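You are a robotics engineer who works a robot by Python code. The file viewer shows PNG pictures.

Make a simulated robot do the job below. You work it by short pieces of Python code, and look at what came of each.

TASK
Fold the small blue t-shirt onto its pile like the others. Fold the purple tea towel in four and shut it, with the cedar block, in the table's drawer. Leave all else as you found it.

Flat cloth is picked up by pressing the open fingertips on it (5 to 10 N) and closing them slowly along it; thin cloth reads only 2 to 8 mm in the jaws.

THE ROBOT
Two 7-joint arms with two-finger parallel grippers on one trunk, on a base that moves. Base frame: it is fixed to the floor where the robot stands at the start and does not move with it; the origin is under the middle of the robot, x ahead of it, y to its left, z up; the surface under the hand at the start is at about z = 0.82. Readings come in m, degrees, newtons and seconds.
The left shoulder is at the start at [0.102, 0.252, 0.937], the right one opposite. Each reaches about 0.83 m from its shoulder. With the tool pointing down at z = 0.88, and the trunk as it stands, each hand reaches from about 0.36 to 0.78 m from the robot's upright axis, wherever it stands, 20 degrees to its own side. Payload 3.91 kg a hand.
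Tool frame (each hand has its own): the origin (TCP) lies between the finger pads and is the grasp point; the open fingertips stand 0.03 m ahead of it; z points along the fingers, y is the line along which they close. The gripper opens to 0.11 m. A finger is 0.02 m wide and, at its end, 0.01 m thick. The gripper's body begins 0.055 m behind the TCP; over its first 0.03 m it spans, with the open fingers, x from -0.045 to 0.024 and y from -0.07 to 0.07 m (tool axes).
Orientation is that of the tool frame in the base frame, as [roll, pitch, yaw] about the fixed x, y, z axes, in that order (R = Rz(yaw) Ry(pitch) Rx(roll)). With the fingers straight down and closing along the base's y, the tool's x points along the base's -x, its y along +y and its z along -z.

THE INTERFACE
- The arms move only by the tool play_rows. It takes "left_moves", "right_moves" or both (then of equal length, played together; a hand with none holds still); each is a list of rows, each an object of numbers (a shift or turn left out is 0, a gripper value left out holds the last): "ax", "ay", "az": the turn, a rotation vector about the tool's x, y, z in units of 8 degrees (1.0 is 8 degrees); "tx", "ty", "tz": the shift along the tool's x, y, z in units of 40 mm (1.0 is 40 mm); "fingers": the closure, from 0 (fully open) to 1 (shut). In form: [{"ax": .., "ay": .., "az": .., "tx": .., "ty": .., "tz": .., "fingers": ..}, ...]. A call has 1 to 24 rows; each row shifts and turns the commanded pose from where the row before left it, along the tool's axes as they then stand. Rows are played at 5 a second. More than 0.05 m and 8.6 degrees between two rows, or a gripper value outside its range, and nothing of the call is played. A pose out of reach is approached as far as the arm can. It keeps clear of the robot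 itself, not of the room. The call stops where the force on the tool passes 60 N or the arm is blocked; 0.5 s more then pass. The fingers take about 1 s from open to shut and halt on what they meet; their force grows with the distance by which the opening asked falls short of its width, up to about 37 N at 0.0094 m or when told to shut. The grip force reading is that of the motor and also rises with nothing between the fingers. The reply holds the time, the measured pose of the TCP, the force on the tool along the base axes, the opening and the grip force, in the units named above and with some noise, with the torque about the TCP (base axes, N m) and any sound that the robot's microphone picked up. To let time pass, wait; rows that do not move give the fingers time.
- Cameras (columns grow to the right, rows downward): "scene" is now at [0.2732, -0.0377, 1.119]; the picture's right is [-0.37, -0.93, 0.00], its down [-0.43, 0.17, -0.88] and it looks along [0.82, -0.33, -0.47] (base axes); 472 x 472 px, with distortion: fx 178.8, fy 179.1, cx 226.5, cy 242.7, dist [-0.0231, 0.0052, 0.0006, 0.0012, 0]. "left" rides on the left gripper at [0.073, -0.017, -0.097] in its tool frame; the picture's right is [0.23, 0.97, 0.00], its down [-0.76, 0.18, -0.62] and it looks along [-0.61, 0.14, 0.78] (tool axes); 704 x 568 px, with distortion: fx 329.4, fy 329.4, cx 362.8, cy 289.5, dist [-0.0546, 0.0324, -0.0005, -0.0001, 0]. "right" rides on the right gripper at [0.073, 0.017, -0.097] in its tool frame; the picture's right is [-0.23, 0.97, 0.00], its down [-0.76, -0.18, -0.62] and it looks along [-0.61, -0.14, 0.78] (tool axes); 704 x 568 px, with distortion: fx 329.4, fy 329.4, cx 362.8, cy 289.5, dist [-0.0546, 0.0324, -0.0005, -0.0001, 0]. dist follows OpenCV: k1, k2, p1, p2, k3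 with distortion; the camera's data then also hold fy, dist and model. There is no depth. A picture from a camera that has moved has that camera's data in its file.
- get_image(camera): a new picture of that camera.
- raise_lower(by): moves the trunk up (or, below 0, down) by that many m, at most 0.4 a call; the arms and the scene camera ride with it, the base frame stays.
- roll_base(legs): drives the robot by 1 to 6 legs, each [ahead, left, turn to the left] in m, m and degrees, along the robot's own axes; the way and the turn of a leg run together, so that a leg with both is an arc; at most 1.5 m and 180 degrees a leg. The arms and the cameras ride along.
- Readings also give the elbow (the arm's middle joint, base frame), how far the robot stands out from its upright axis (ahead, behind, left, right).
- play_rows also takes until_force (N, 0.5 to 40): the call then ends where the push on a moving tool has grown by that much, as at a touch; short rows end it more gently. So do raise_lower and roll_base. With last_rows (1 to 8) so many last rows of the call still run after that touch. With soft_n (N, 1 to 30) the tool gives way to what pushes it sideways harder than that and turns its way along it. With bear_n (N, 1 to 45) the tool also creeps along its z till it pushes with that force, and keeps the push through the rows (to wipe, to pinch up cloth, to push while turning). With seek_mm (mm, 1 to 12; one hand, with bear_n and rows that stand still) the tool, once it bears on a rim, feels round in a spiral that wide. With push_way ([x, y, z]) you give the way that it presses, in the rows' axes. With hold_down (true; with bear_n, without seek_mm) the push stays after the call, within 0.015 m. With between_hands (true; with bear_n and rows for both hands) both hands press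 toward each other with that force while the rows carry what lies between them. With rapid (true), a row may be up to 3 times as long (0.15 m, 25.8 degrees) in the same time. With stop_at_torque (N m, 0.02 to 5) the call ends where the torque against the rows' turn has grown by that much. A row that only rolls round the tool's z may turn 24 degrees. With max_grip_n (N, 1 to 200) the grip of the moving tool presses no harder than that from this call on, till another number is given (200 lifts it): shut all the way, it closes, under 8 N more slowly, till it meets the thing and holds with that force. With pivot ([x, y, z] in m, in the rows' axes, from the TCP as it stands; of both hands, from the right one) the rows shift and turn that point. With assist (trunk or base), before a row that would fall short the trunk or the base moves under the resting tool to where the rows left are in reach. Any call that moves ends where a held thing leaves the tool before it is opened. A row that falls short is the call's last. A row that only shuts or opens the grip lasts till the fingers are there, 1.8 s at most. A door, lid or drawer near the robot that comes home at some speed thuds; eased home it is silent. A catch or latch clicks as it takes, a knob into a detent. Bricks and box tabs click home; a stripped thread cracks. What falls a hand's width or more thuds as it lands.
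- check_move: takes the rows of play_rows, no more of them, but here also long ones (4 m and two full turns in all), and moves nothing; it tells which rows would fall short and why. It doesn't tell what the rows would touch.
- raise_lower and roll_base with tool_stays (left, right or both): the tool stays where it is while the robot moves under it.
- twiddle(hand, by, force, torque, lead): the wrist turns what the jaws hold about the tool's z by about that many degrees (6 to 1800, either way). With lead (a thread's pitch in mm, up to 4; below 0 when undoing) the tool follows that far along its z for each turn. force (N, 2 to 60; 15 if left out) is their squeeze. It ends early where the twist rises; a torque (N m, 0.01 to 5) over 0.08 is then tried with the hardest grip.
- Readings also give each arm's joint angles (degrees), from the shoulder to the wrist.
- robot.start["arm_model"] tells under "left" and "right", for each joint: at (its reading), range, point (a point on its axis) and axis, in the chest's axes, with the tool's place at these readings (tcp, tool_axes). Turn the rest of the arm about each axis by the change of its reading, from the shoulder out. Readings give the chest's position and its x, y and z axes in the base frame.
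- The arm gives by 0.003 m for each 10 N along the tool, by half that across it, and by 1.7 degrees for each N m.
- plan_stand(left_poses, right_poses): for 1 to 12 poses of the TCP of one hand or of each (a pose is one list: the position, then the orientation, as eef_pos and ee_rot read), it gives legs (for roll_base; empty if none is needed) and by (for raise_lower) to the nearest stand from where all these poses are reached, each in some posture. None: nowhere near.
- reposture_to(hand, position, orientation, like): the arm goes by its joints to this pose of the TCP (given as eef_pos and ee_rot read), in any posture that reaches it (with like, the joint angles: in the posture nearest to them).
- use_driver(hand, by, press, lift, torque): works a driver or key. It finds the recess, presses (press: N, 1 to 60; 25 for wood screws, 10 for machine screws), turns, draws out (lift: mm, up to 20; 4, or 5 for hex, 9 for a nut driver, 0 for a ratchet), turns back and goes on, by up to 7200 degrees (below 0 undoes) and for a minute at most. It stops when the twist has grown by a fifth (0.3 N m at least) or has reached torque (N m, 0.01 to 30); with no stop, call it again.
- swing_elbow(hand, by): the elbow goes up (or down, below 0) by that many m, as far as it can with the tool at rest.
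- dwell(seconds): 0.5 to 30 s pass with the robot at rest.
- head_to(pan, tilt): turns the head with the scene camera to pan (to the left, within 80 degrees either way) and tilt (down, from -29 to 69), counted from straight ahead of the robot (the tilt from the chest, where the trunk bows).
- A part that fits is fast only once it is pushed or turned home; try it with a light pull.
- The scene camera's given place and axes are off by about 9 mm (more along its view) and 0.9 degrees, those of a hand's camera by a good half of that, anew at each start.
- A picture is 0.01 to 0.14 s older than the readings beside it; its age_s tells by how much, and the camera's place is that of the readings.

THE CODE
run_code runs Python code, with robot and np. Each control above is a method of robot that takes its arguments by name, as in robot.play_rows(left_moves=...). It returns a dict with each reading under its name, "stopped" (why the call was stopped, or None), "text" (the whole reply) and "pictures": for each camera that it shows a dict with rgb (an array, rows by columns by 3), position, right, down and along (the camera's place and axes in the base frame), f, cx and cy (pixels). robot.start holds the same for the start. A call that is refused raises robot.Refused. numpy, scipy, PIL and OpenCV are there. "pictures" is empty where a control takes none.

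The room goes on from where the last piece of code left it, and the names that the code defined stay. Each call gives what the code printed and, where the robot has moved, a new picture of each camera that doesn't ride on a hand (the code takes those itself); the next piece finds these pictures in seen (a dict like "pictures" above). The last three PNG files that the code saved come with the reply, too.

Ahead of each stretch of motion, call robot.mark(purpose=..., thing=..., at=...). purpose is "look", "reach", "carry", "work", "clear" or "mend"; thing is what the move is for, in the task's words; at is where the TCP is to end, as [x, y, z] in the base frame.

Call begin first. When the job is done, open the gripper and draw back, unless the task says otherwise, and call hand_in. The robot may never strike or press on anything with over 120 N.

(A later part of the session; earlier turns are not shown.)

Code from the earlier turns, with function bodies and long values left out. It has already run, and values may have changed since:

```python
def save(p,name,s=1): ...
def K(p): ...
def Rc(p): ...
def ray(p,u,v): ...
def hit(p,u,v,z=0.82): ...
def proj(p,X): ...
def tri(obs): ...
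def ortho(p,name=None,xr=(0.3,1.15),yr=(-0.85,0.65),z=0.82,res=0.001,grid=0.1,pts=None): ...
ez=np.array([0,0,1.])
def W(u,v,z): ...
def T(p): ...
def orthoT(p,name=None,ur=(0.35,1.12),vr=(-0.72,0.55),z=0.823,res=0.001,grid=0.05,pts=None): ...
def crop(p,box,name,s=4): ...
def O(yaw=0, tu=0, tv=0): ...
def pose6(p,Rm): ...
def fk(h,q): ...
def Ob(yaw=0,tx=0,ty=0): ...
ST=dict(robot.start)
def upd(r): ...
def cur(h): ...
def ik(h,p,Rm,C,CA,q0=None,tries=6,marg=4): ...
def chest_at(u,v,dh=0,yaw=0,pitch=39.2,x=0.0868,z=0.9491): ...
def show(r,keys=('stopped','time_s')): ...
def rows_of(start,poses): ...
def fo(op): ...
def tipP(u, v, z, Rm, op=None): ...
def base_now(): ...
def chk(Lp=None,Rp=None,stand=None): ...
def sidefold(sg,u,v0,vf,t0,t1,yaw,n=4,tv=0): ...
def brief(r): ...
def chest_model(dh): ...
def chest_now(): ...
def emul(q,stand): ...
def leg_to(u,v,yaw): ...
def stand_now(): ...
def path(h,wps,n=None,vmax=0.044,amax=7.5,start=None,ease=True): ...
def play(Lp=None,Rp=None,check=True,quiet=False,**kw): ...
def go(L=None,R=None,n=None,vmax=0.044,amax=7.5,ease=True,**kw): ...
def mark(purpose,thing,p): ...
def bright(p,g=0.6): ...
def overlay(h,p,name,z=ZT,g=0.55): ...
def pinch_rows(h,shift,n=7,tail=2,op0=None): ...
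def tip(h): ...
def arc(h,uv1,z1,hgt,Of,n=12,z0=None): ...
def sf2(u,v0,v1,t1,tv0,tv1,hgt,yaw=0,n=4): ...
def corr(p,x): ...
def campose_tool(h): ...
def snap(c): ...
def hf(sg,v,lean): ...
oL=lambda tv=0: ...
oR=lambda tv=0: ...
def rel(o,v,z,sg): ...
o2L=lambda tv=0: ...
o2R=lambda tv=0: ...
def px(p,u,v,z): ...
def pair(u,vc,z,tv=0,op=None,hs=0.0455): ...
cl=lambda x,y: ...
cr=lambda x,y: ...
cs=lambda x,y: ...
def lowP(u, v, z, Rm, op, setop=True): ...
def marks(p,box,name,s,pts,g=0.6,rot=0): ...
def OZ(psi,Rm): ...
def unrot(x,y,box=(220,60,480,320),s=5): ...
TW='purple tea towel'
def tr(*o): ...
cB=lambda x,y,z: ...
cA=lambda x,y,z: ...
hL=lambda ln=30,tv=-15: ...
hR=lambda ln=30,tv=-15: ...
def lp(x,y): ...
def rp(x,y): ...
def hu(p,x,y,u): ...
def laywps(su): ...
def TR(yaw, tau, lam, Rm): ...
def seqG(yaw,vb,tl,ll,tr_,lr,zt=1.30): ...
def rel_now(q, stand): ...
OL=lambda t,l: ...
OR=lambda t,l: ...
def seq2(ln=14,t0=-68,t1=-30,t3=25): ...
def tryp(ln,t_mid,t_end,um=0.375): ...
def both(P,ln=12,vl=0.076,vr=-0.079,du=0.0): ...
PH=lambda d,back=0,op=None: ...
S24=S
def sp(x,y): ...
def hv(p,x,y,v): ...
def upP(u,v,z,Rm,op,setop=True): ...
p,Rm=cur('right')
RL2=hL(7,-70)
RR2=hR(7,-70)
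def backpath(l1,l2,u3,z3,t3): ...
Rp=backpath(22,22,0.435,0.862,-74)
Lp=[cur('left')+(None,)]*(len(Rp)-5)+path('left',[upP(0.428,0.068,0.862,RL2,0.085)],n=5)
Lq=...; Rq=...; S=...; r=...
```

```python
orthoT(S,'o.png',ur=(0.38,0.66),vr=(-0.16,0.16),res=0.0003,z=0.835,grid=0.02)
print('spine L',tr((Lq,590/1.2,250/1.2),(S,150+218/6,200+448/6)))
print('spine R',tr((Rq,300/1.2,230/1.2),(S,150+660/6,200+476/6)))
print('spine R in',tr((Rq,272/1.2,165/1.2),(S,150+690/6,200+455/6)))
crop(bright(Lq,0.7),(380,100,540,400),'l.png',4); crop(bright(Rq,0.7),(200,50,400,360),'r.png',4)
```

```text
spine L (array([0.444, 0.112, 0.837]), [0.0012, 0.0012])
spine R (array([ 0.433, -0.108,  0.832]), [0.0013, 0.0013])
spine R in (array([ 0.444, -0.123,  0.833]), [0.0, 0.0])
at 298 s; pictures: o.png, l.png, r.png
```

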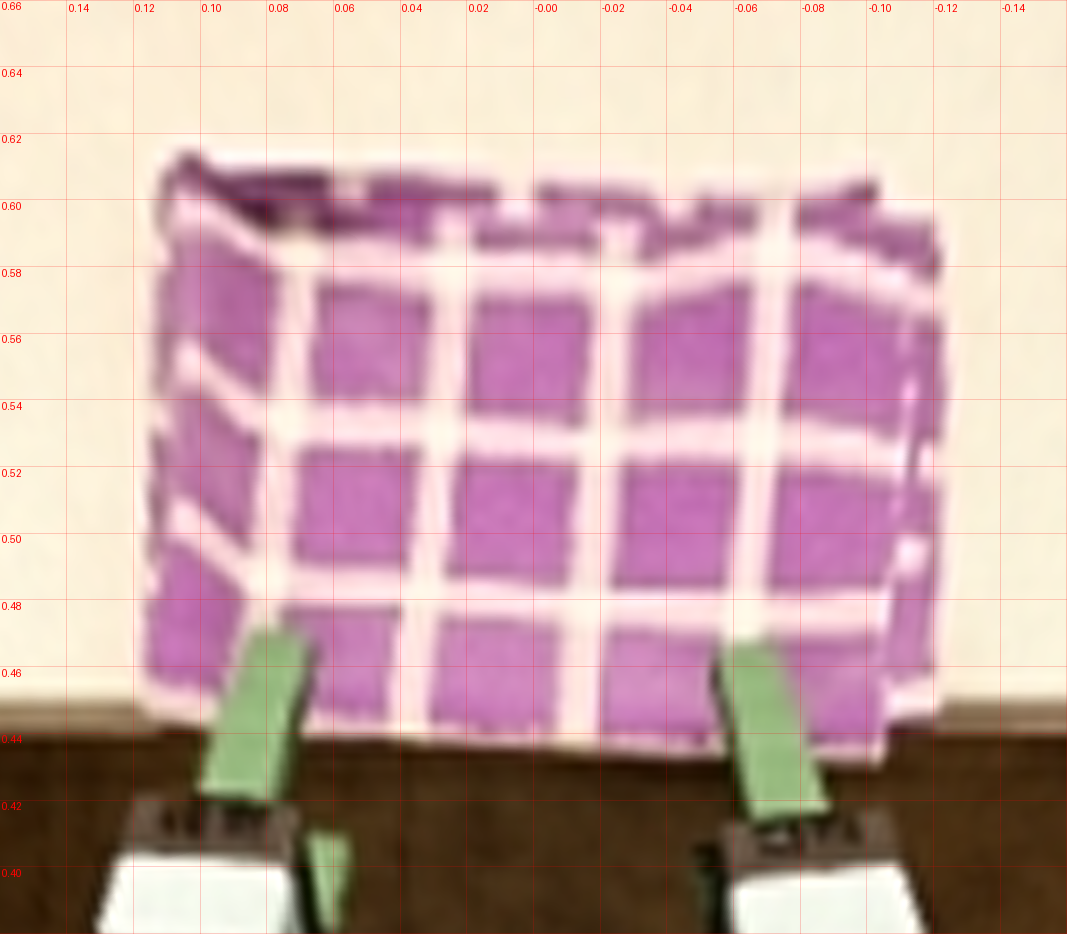

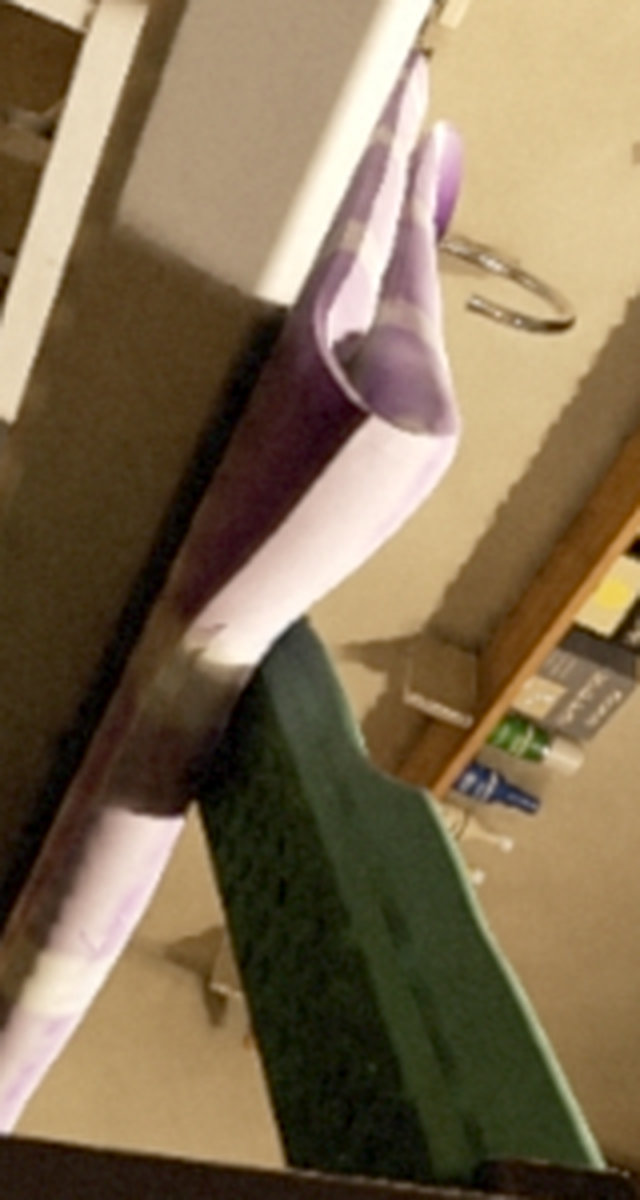

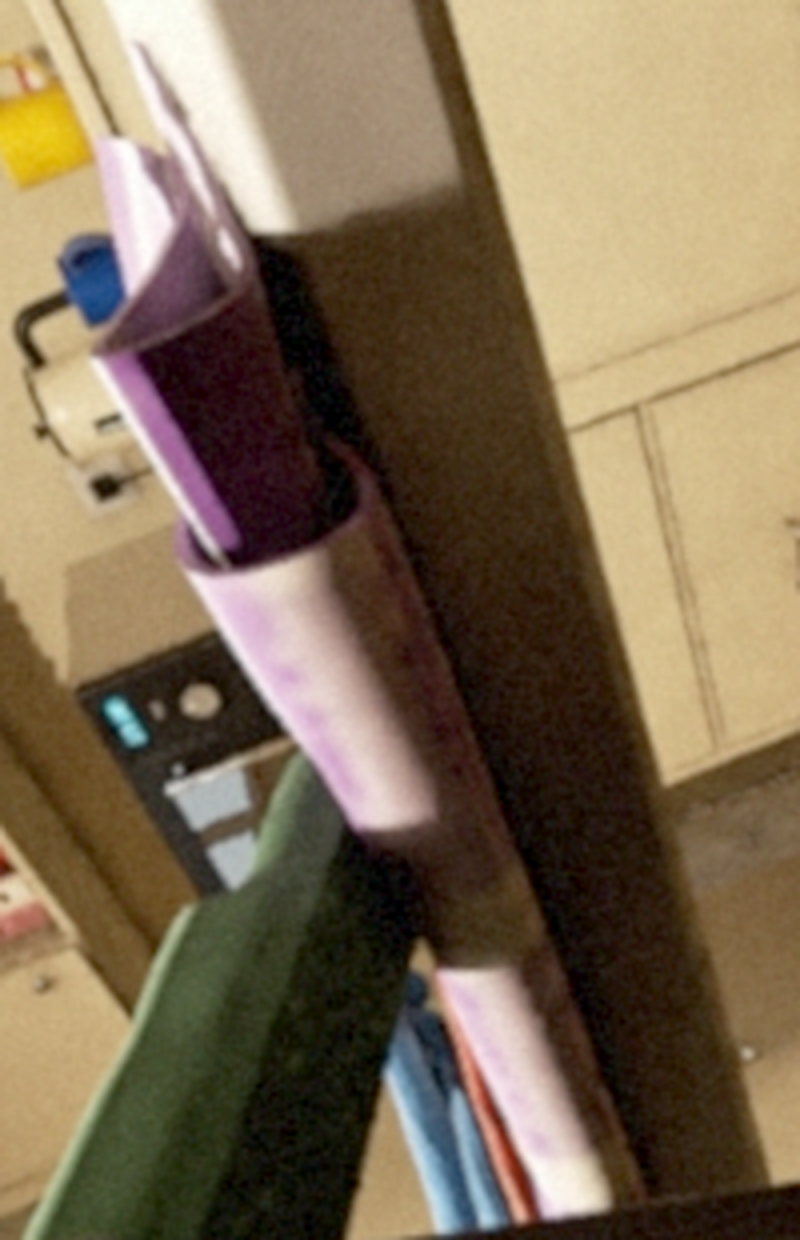

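```python
def rake2(Rm,v,u0):
    P=[upP(0.468,v,0.8265,Rm,0.06,False),upP(u0,v,0.8265,Rm,0.06,False),upP(u0,v,0.8225,Rm,0.06,False),upP(u0,v,0.820,Rm,0.06,False),upP(u0,v,0.820,Rm,0.06,False)]
    for s in (0.33,0.67,1.0): P.append(upP(u0+(0.460-u0)*s,v,0.820,Rm,0.06,False))
    return P
mark('mend',TW,upP(0.46,-0.068,0.82,RR2,0.06))
r=play(rake2(RL2,0.068,0.483),rake2(RR2,-0.068,0.478))
S=snap('scene'); orthoT(S,'o.png',ur=(0.38,0.66),vr=(-0.16,0.16),res=0.0003,z=0.835,grid=0.02)
Lq=snap('left'); crop(bright(Lq,0.7),(330,100,560,400),'l.png',3)
Rq=snap('right'); crop(bright(Rq,0.7),(200,50,450,360),'r.png',3)
```

```text
stopped: None t 299.8
left T [0.4228 0.0712 0.8034] rot [109.5, 2.3, 73.0] F [1.9, -0.2, 4.3] open 0.0594 g 2.3 q [95.6, 25.2, -122.5, 118.1, -18.0, -90.7, 28.0] elb [0.3  0.36 1.01]
right T [ 0.4223 -0.0712  0.8034] rot [-109.5, 2.3, -93.8] F [1.1, -1.0, 2.5] open 0.0598 g 2.3 q [92.7, 23.6, -118.9, 116.6, -18.3, -91.2, 25.0] elb [ 0.3  -0.37  0.99]
at 300 s; pictures: scene, o.png, l.png, r.png
```

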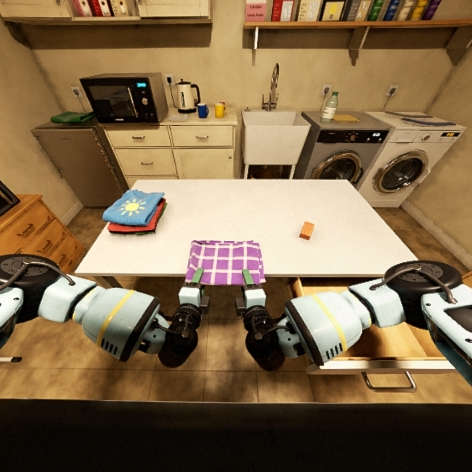

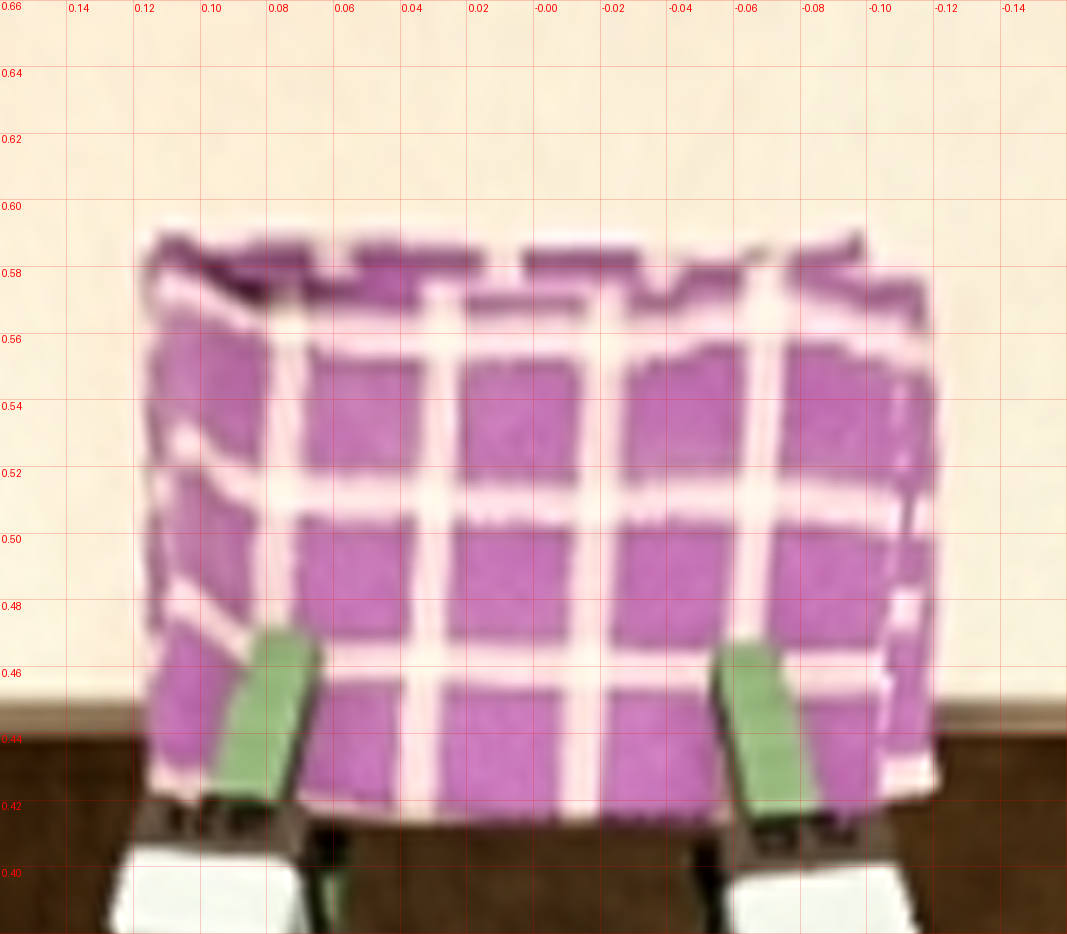

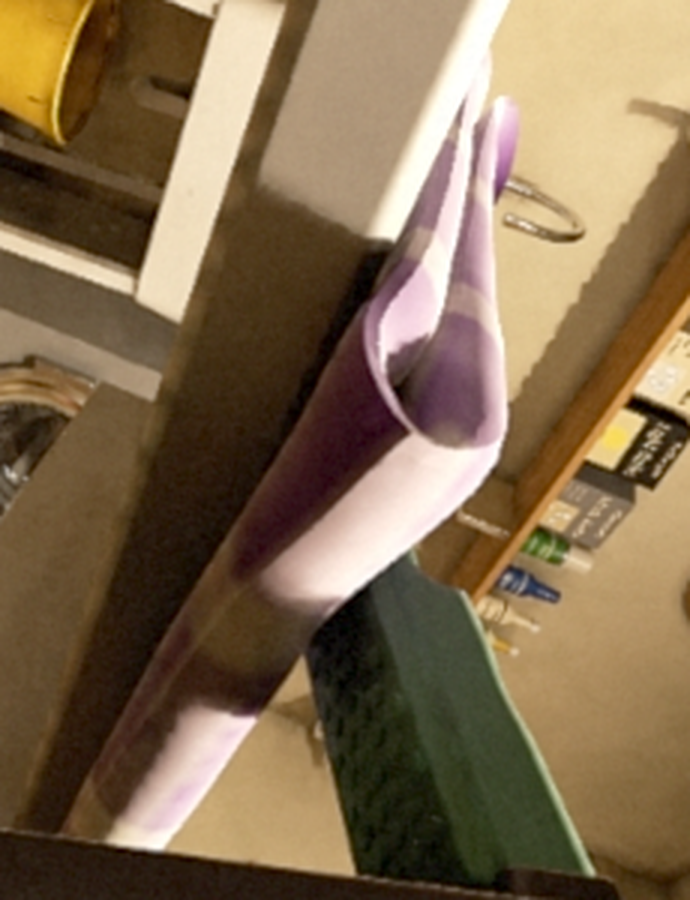

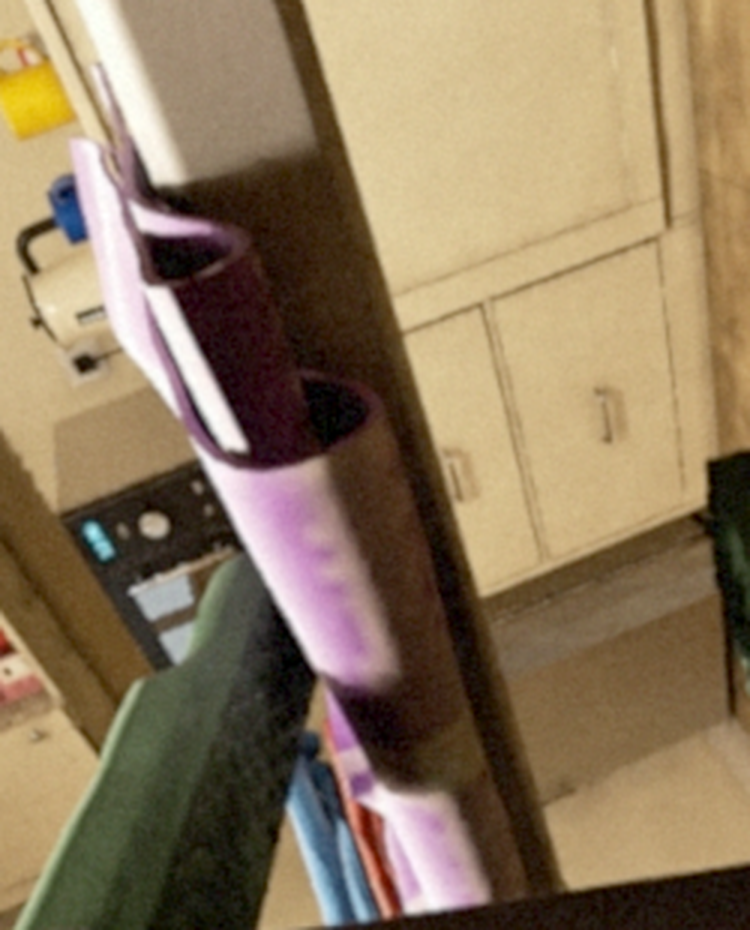

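```python
def clampP(Rm,v):
    return [upP(0.459,v,0.830,Rm,0.06,False),upP(0.451,v,0.833,Rm,0.05),upP(0.448,v,0.832,Rm,0.037),upP(0.447,v,0.831,Rm,0.024),upP(0.447,v,0.830,Rm,0.012),upP(0.447,v,0.829,Rm,0.0015),upP(0.447,v,0.829,Rm,0.0015),upP(0.447,v,0.829,Rm,0.0015)]
mark('reach',TW,upP(0.447,-0.068,0.829,RR2,0.0015))
r=play(clampP(RL2,0.068),clampP(RR2,-0.068)); print(tip('left'),tip('right'))
Lq=snap('left'); save(bright(Lq,0.7),'l.png',1.2)
Rq=snap('right'); save(bright(Rq,0.7),'r.png',1.2)
```

```text
stopped: None t 301.8
left T [0.418  0.0714 0.8372] rot [110.4, 2.2, 72.9] F [0.5, -0.1, 0.1] open 0.0032 g 37.5 q [99.1, 26.6, -120.5, 124.3, -13.9, -93.0, 25.0] elb [0.31 0.37 1.03]
right T [ 0.4185 -0.0713  0.8373] rot [-110.4, 2.4, -93.6] F [0.1, -0.5, -1.8] open 0.0043 g 37.3 q [96.1, 25.0, -116.8, 122.7, -14.2, -93.5, 22.2] elb [ 0.31 -0.38  1.01]
left_mean force [0.32, -0.16, 0.07]
right_mean force [-0.02, -0.28, -1.83]
[0.4458526  0.06774626 0.82675055] [ 0.4463204  -0.06756922  0.82685201]
at 302 s; pictures: scene, l.png, r.png
```

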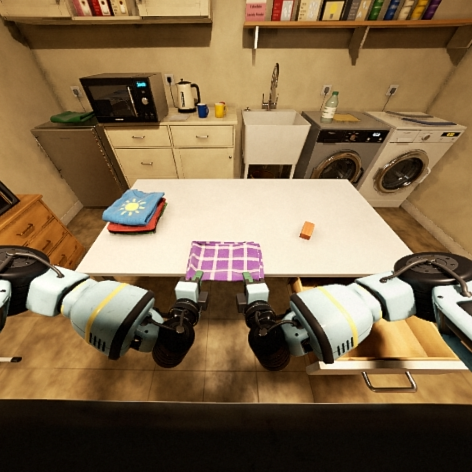

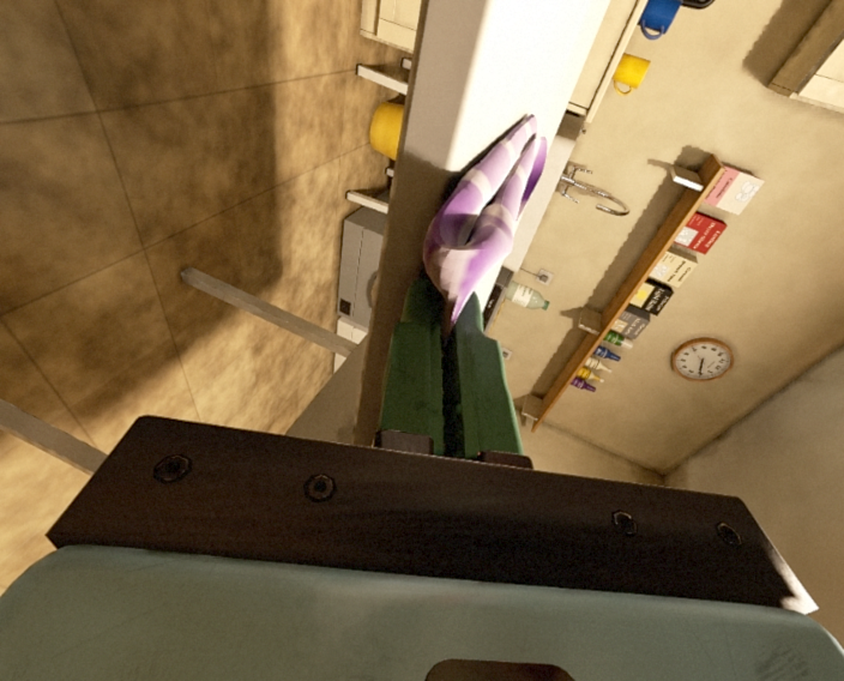

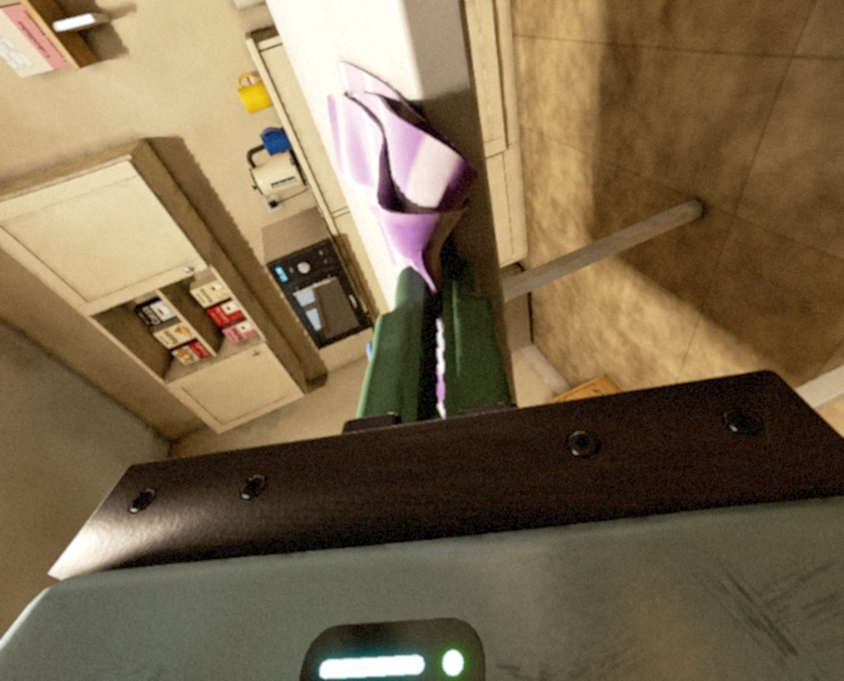

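```python
for su in (-0.03,-0.045):
    st=(su,-0.44,0,0.2)
    L_,R_=both([(0.43,0.975,-20,7),(0.425,0.86,-15,7),(0.37,0.80,-18,7),(0.305,0.74,-25,7)],vl=-0.43+0.068,vr=-0.43-0.068)
    print(su,brief(chk(L_,R_,stand=st)))
    for tv in (0,-5):
        Lb=[tipP(0.45,-0.33,0.92,hL(5,-10)),tipP(0.641,-0.305,0.88,O(-121,0,tv)),tipP(0.641,-0.305,0.828,O(-121,0,tv)),tipP(0.36,-0.28,0.88,O(-90,0,0)),tipP(0.35,-0.28,0.73,O(-90,0,0))]
        print('  block',tv,brief(chk(Lb,None,stand=st)))
```

```text
-0.03 OK every row is in reach
  block 0 OK every row is in reach
  block -5 OK every row is in reach
-0.045 OK every row is in reach
  block 0 OK every row is in reach
  block -5 OK every row is in reach
at 302 s; pictures: scene
```

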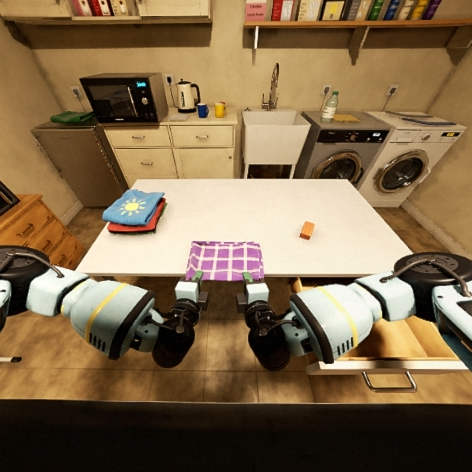

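```python
L_,R_=both([(0.455,0.875,-58,7),(0.45,0.94,-36,7),(0.425,0.985,-20,7)],vl=0.068,vr=-0.068)
mark('carry',TW,tipP(0.305,-0.498,0.74,hR(7,-25)))
go(L=L_,R=R_,vmax=0.028,quiet=True)
r=robot.roll_base(legs=[leg_to(-0.042,-0.44,0)]); upd(r); show(r); print(stand_now(),tip('left'),tip('right'))
S=snap('scene'); crop(bright(S,0.7),(120,180,350,400),'s.png',5)
Lq=snap('left'); save(bright(Lq,0.7),'l.png',1.2)
Rq=snap('right'); save(bright(Rq,0.7),'r.png',1.2)
```

```text
stopped: None t 308.6
left T [ 0.4169 -0.3624  1.0124] rot [159.6, 6.7, 77.1] F [-0.3, -1.5, -0.4] open 0.0032 g 37.5 q [124.3, 33.3, -88.0, 121.7, 78.5, -84.2, -1.7] elb [ 0.32 -0.03  1.17]
right T [ 0.4154 -0.506   1.0122] rot [-159.6, 6.7, -98.3] F [-0.2, 1.4, -1.7] open 0.0043 g 36.7 q [118.1, 29.8, -81.4, 120.4, 75.3, -90.3, -1.5] elb [ 0.32 -0.83  1.15]
[-0.04  -0.439  0.1  ] [ 0.42717295 -0.36613452  0.98447357] [ 0.42570211 -0.50236912  0.98427357]
at 309 s; pictures: scene, s.png, l.png, r.png
```

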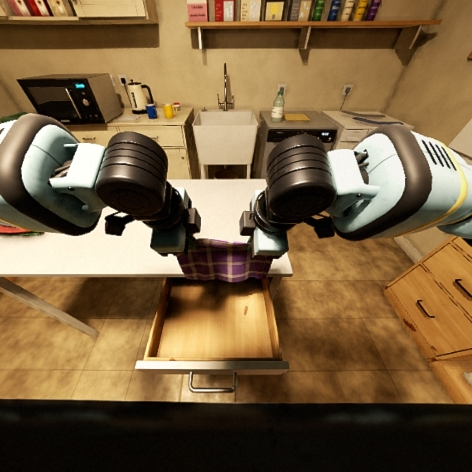

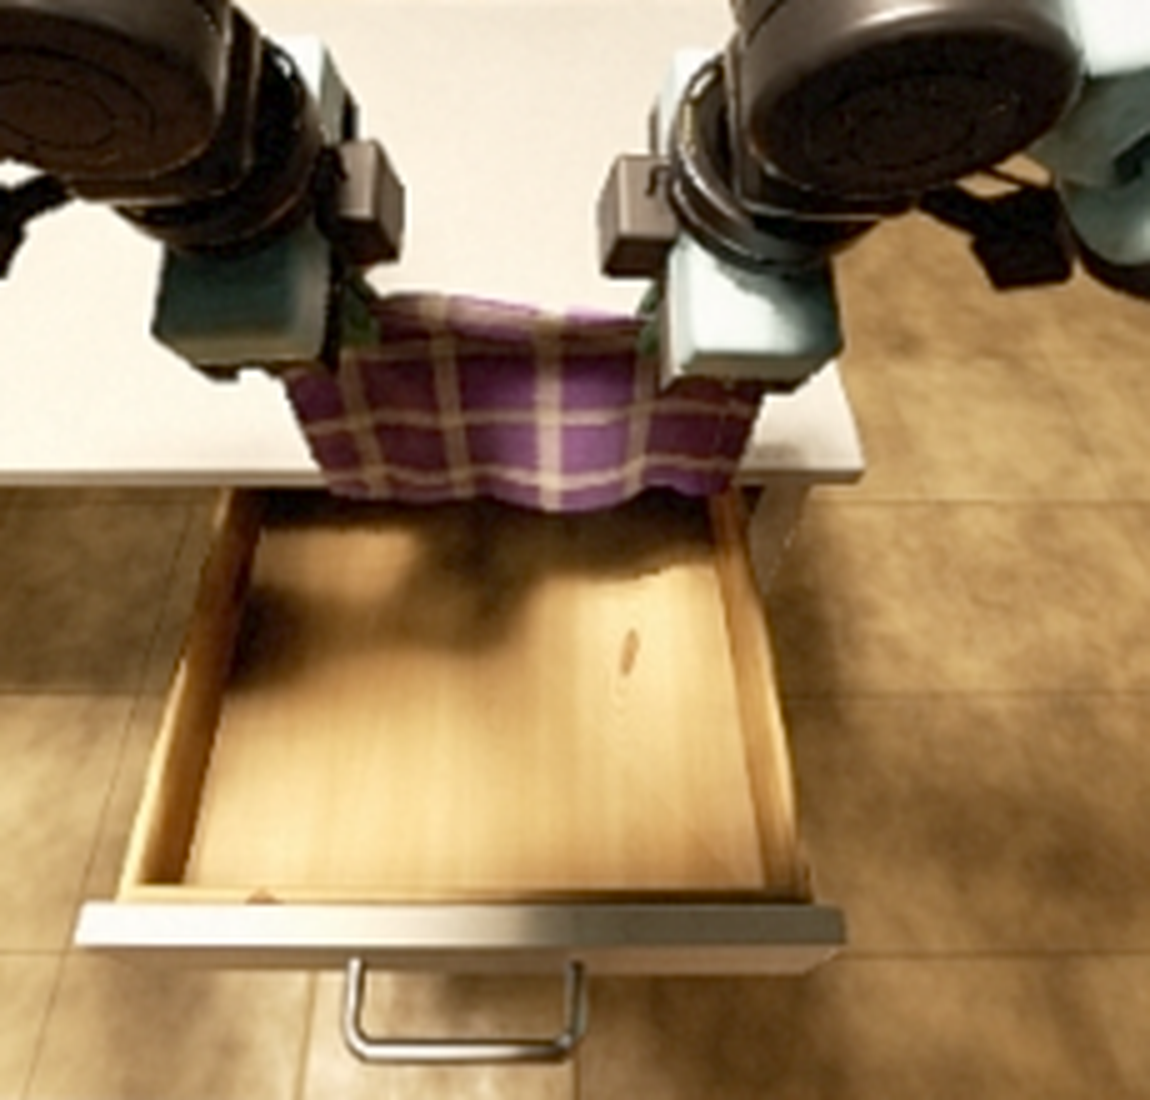

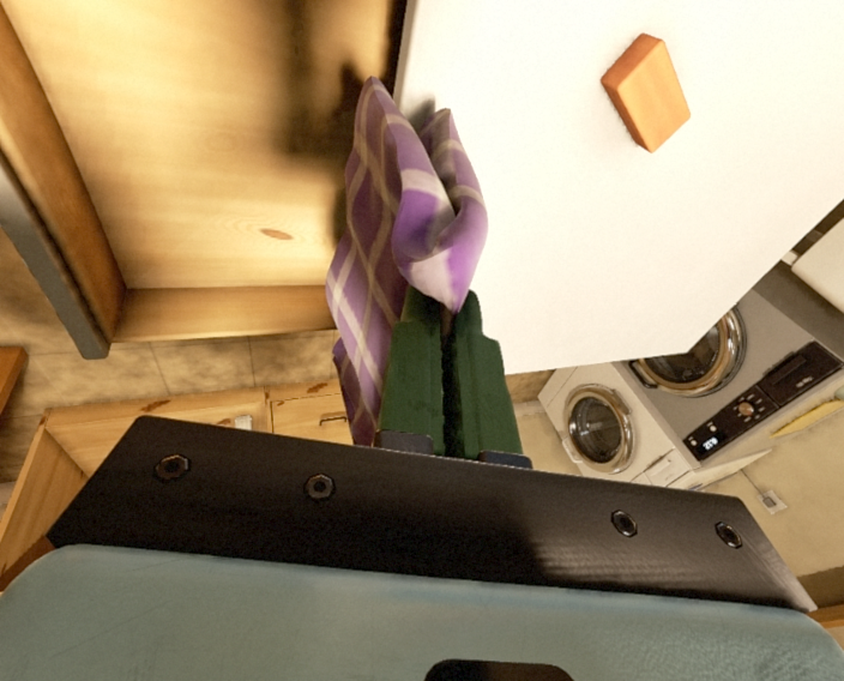

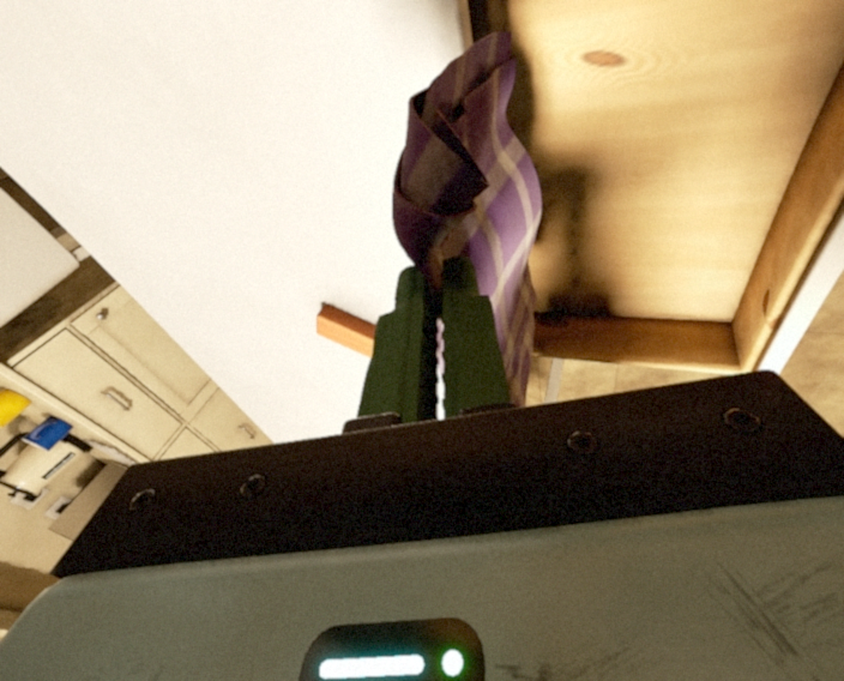

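```python
S25,L25,R25=S,Lq,Rq
print('knot',tr((S24,377.8,309.8),(S,245.6,309.8),(Lq,277/1.2,234/1.2),(Rq,603/1.2,58/1.2)))
print('floor corner R',np.round(T(hit(Lq,128/1.2,289/1.2,0.722)),3),'floor corner L',np.round(T(hit(Rq,733/1.2,322/1.2,0.722)),3))
print('walls',[np.round(T(hit(S,120+x/5-0.4,180+y/5-0.4,0.722)),3) for x,y in ((186,880),(762,880))])
print('block',[np.round(T(hit(Lq,x/1.2,y/1.2,0.846)),3) for x,y in ((617,78),(662,38),(691,114),(652,153))])
print('free ends',np.round(T(hit(Lq,373/1.2,77/1.2,0.85)),3),np.round(T(hit(Lq,447/1.2,109/1.2,0.85)),3),np.round(T(hit(Rq,505/1.2,32/1.2,0.85)),3))
```

```text
knot (array([ 0.383, -0.503,  0.725]), [0.0022, 0.0018, 0.0032, 0.0017])
floor corner R [ 0.24  -0.571  0.722] floor corner L [ 0.244 -0.242  0.722]
walls [array([ 0.257, -0.247,  0.722]), array([ 0.257, -0.568,  0.722])]
block [array([ 0.585, -0.306,  0.846]), array([ 0.605, -0.282,  0.846]), array([ 0.667, -0.316,  0.846]), array([ 0.652, -0.346,  0.846])]
free ends [ 0.427 -0.329  0.85 ] [ 0.472 -0.339  0.85 ] [ 0.425 -0.549  0.85 ]
at 309 s; pictures: none, as the robot has not moved
```

```python
vl,vr=-0.365,-0.501
L_,R_=both([(0.398,0.965,-16,7),(0.402,0.905,-18,7),(0.408,0.868,-20,7),(0.372,0.835,-18,7),(0.335,0.795,-14,7),(0.318,0.762,-14,7)],vl=vl,vr=vr)
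mark('carry',TW,tipP(0.345,vr,0.738,hR(7,-22)))
go(L=L_,R=R_,vmax=0.022)
S=snap('scene'); crop(bright(S,0.7),(120,230,350,400),'s.png',5)
Lq=snap('left'); save(bright(Lq,0.7),'l.png',1.2)
Rq=snap('right'); save(bright(Rq,0.7),'r.png',1.2)
```

```text
stopped: None t 311.9
left T [ 0.3106 -0.3607  0.7913] rot [165.8, 7.0, 77.7] F [0.1, -1.2, -0.1] open 0.0032 g 36.8 q [99.6, 32.0, -107.0, 129.8, 45.9, -76.7, 15.0] elb [ 0.31 -0.04  1.04]
right T [ 0.3109 -0.5043  0.7905] rot [-165.5, 6.7, -98.5] F [-0.3, 1.3, -1.3] open 0.0043 g 36.7 q [94.2, 29.3, -101.4, 127.8, 45.0, -81.3, 12.4] elb [ 0.3  -0.83  1.01]
at 312 s; pictures: scene, s.png, l.png, r.png
```

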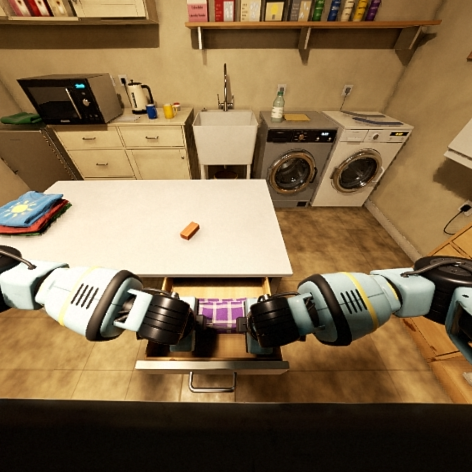

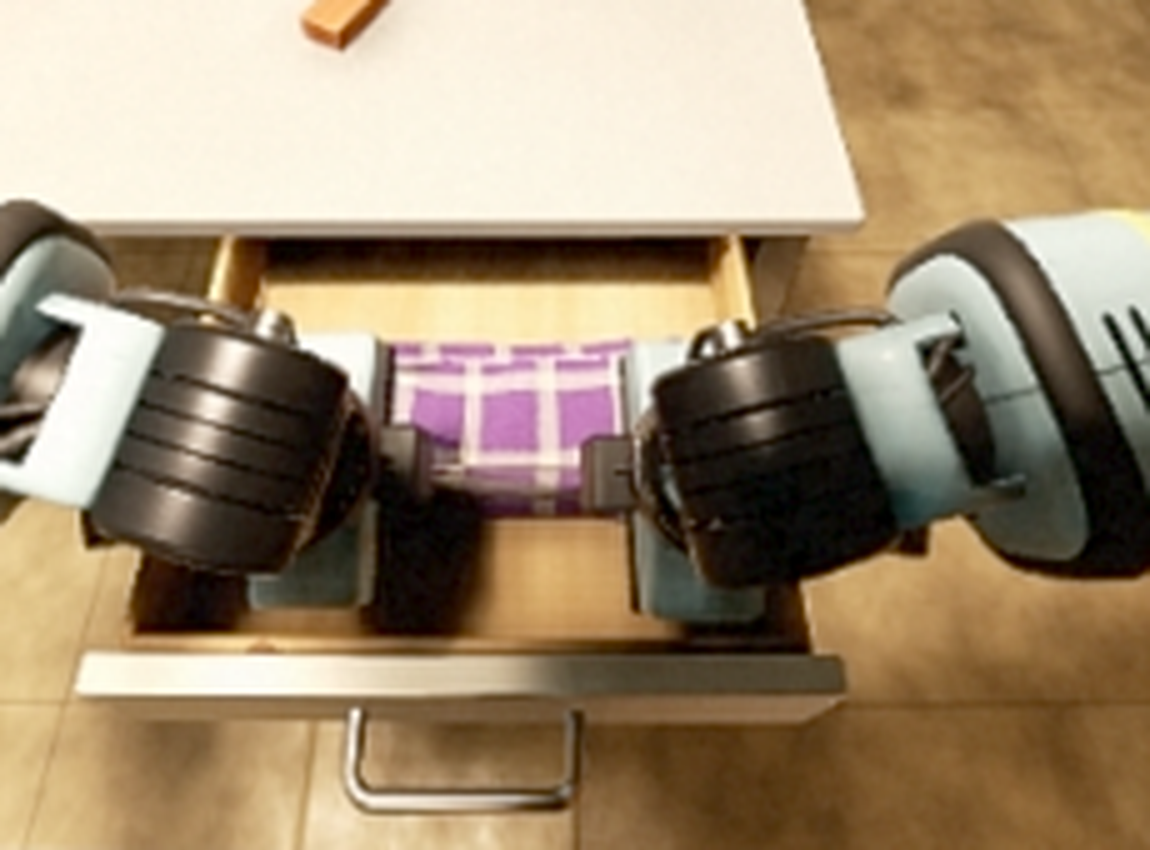

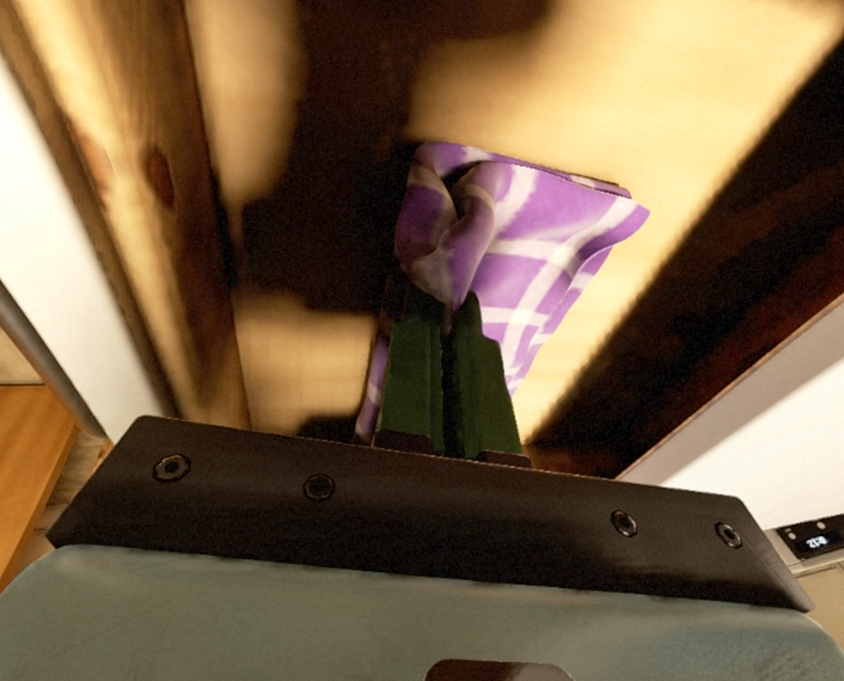

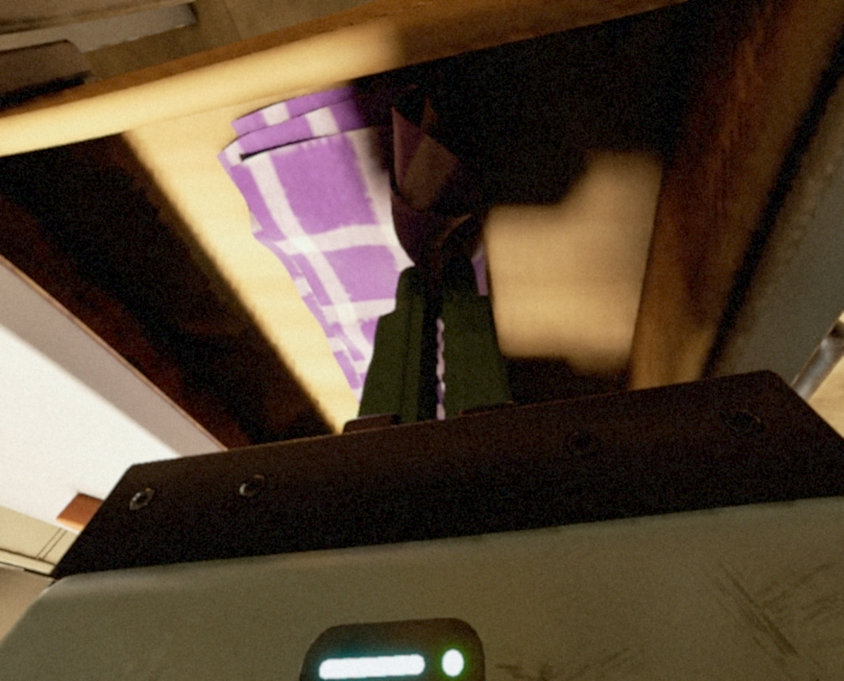

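```python
RL3=hL(7,-16); RR3=hR(7,-16)
Lp=path('left',[tipP(0.322,vl,0.745,RL3),tipP(0.337,vl,0.739,RL3)],n=4); Rp=path('right',[tipP(0.322,vr,0.745,RR3),tipP(0.337,vr,0.739,RR3)],n=4)
for op,dz in [(0.018,0.001),(0.036,0.003),(0.054,0.006),(0.07,0.010),(0.075,0.016)]:
    Lp.append(tipP(0.337-dz*0.4,vl,0.739+dz,RL3,op)); Rp.append(tipP(0.337-dz*0.4,vr,0.739+dz,RR3,op))
mark('carry',TW,Rp[3])
play(Lp,Rp,quiet=True)
L_=[tipP(0.325,vl,0.80,hL(7,-10)),tipP(0.35,-0.345,0.885,hL(7,-6))]
R_=[tipP(0.325,vr,0.80,hR(7,-10)),tipP(0.335,-0.54,0.885,hR(12,-8))]
mark('clear',TW,R_[-1])
go(L=L_,R=R_)
S=snap('scene'); crop(bright(S,0.7),(120,200,350,400),'s.png',5)
Lq=snap('left'); save(bright(Lq,0.7),'l.png',1.2)
Rq=snap('right'); save(bright(Rq,0.7),'r.png',1.2)
```

```text
stopped: None t 315.6
left T [ 0.3472 -0.3411  0.9145] rot [174.1, 6.9, 79.1] F [0.2, -0.4, -0.3] open 0.0752 g 0.1 q [114.5, 37.5, -94.0, 128.6, 79.0, -80.2, 2.1] elb [ 0.31 -0.01  1.12]
right T [ 0.3309 -0.5463  0.914 ] rot [-172.1, 12.0, -98.6] F [-0.4, 0.7, -1.2] open 0.0752 g 0.1 q [105.7, 42.0, -86.0, 134.0, 73.7, -81.2, 0.7] elb [ 0.28 -0.89  1.08]
at 316 s; pictures: scene, s.png, l.png, r.png
```

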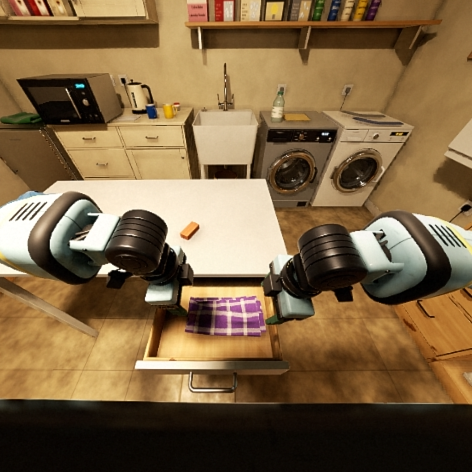

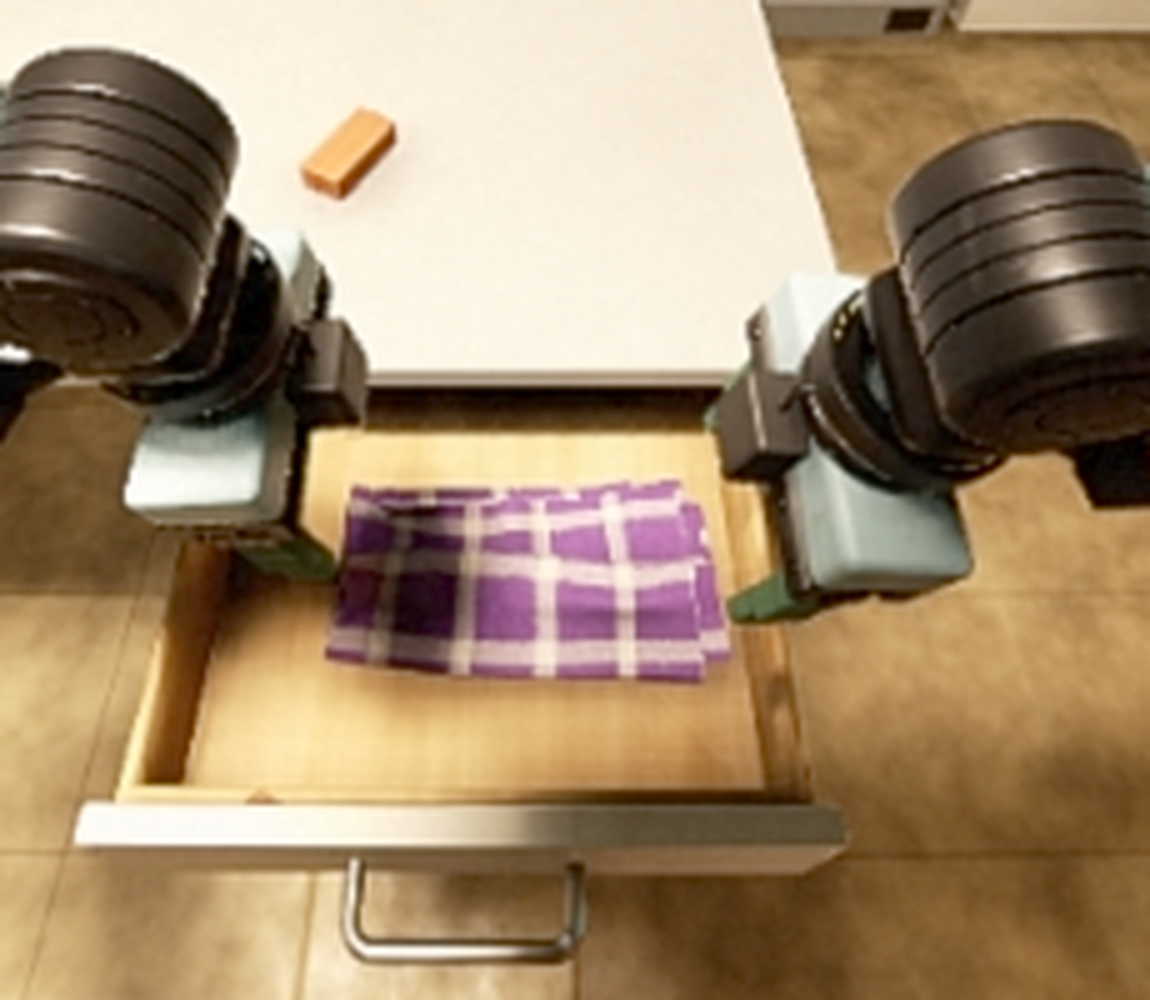

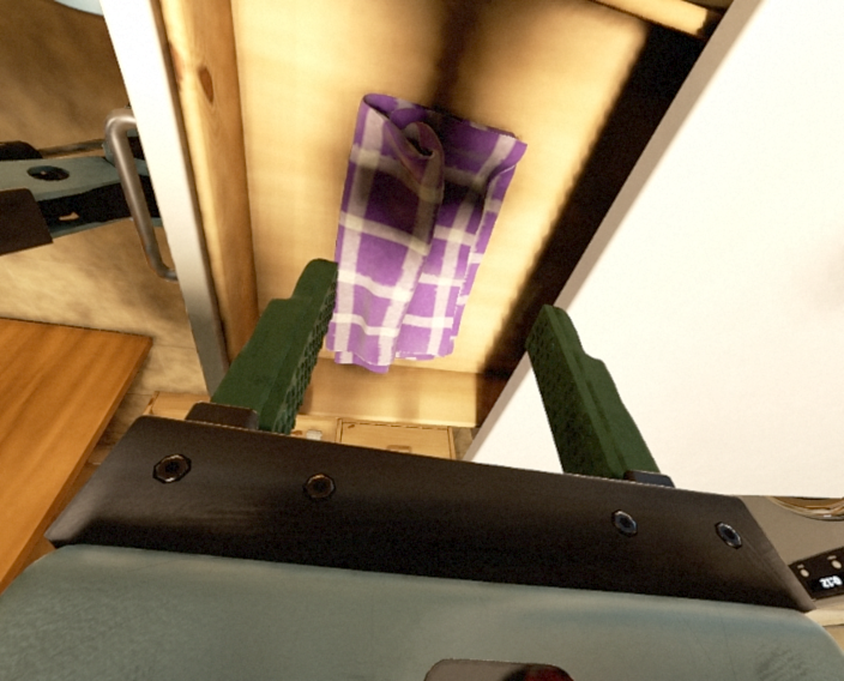

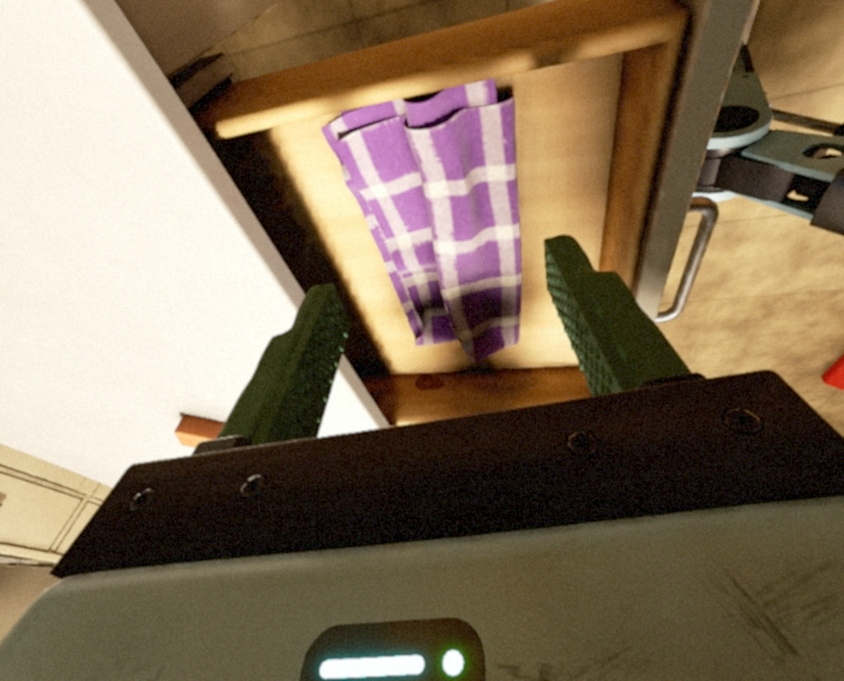

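```python
S26,L26,R26=S,Lq,Rq
crop(bright(Lq,0.6),(260,60,460,320),'l.png',5); crop(bright(Rq,0.7),(255,50,445,315),'r.png',5)
orthoT(S,'o.png',ur=(0.2,0.48),vr=(-0.6,-0.22),res=0.0004,z=0.735,grid=0.02)
```

```text
at 316 s; pictures: l.png, r.png, o.png
```

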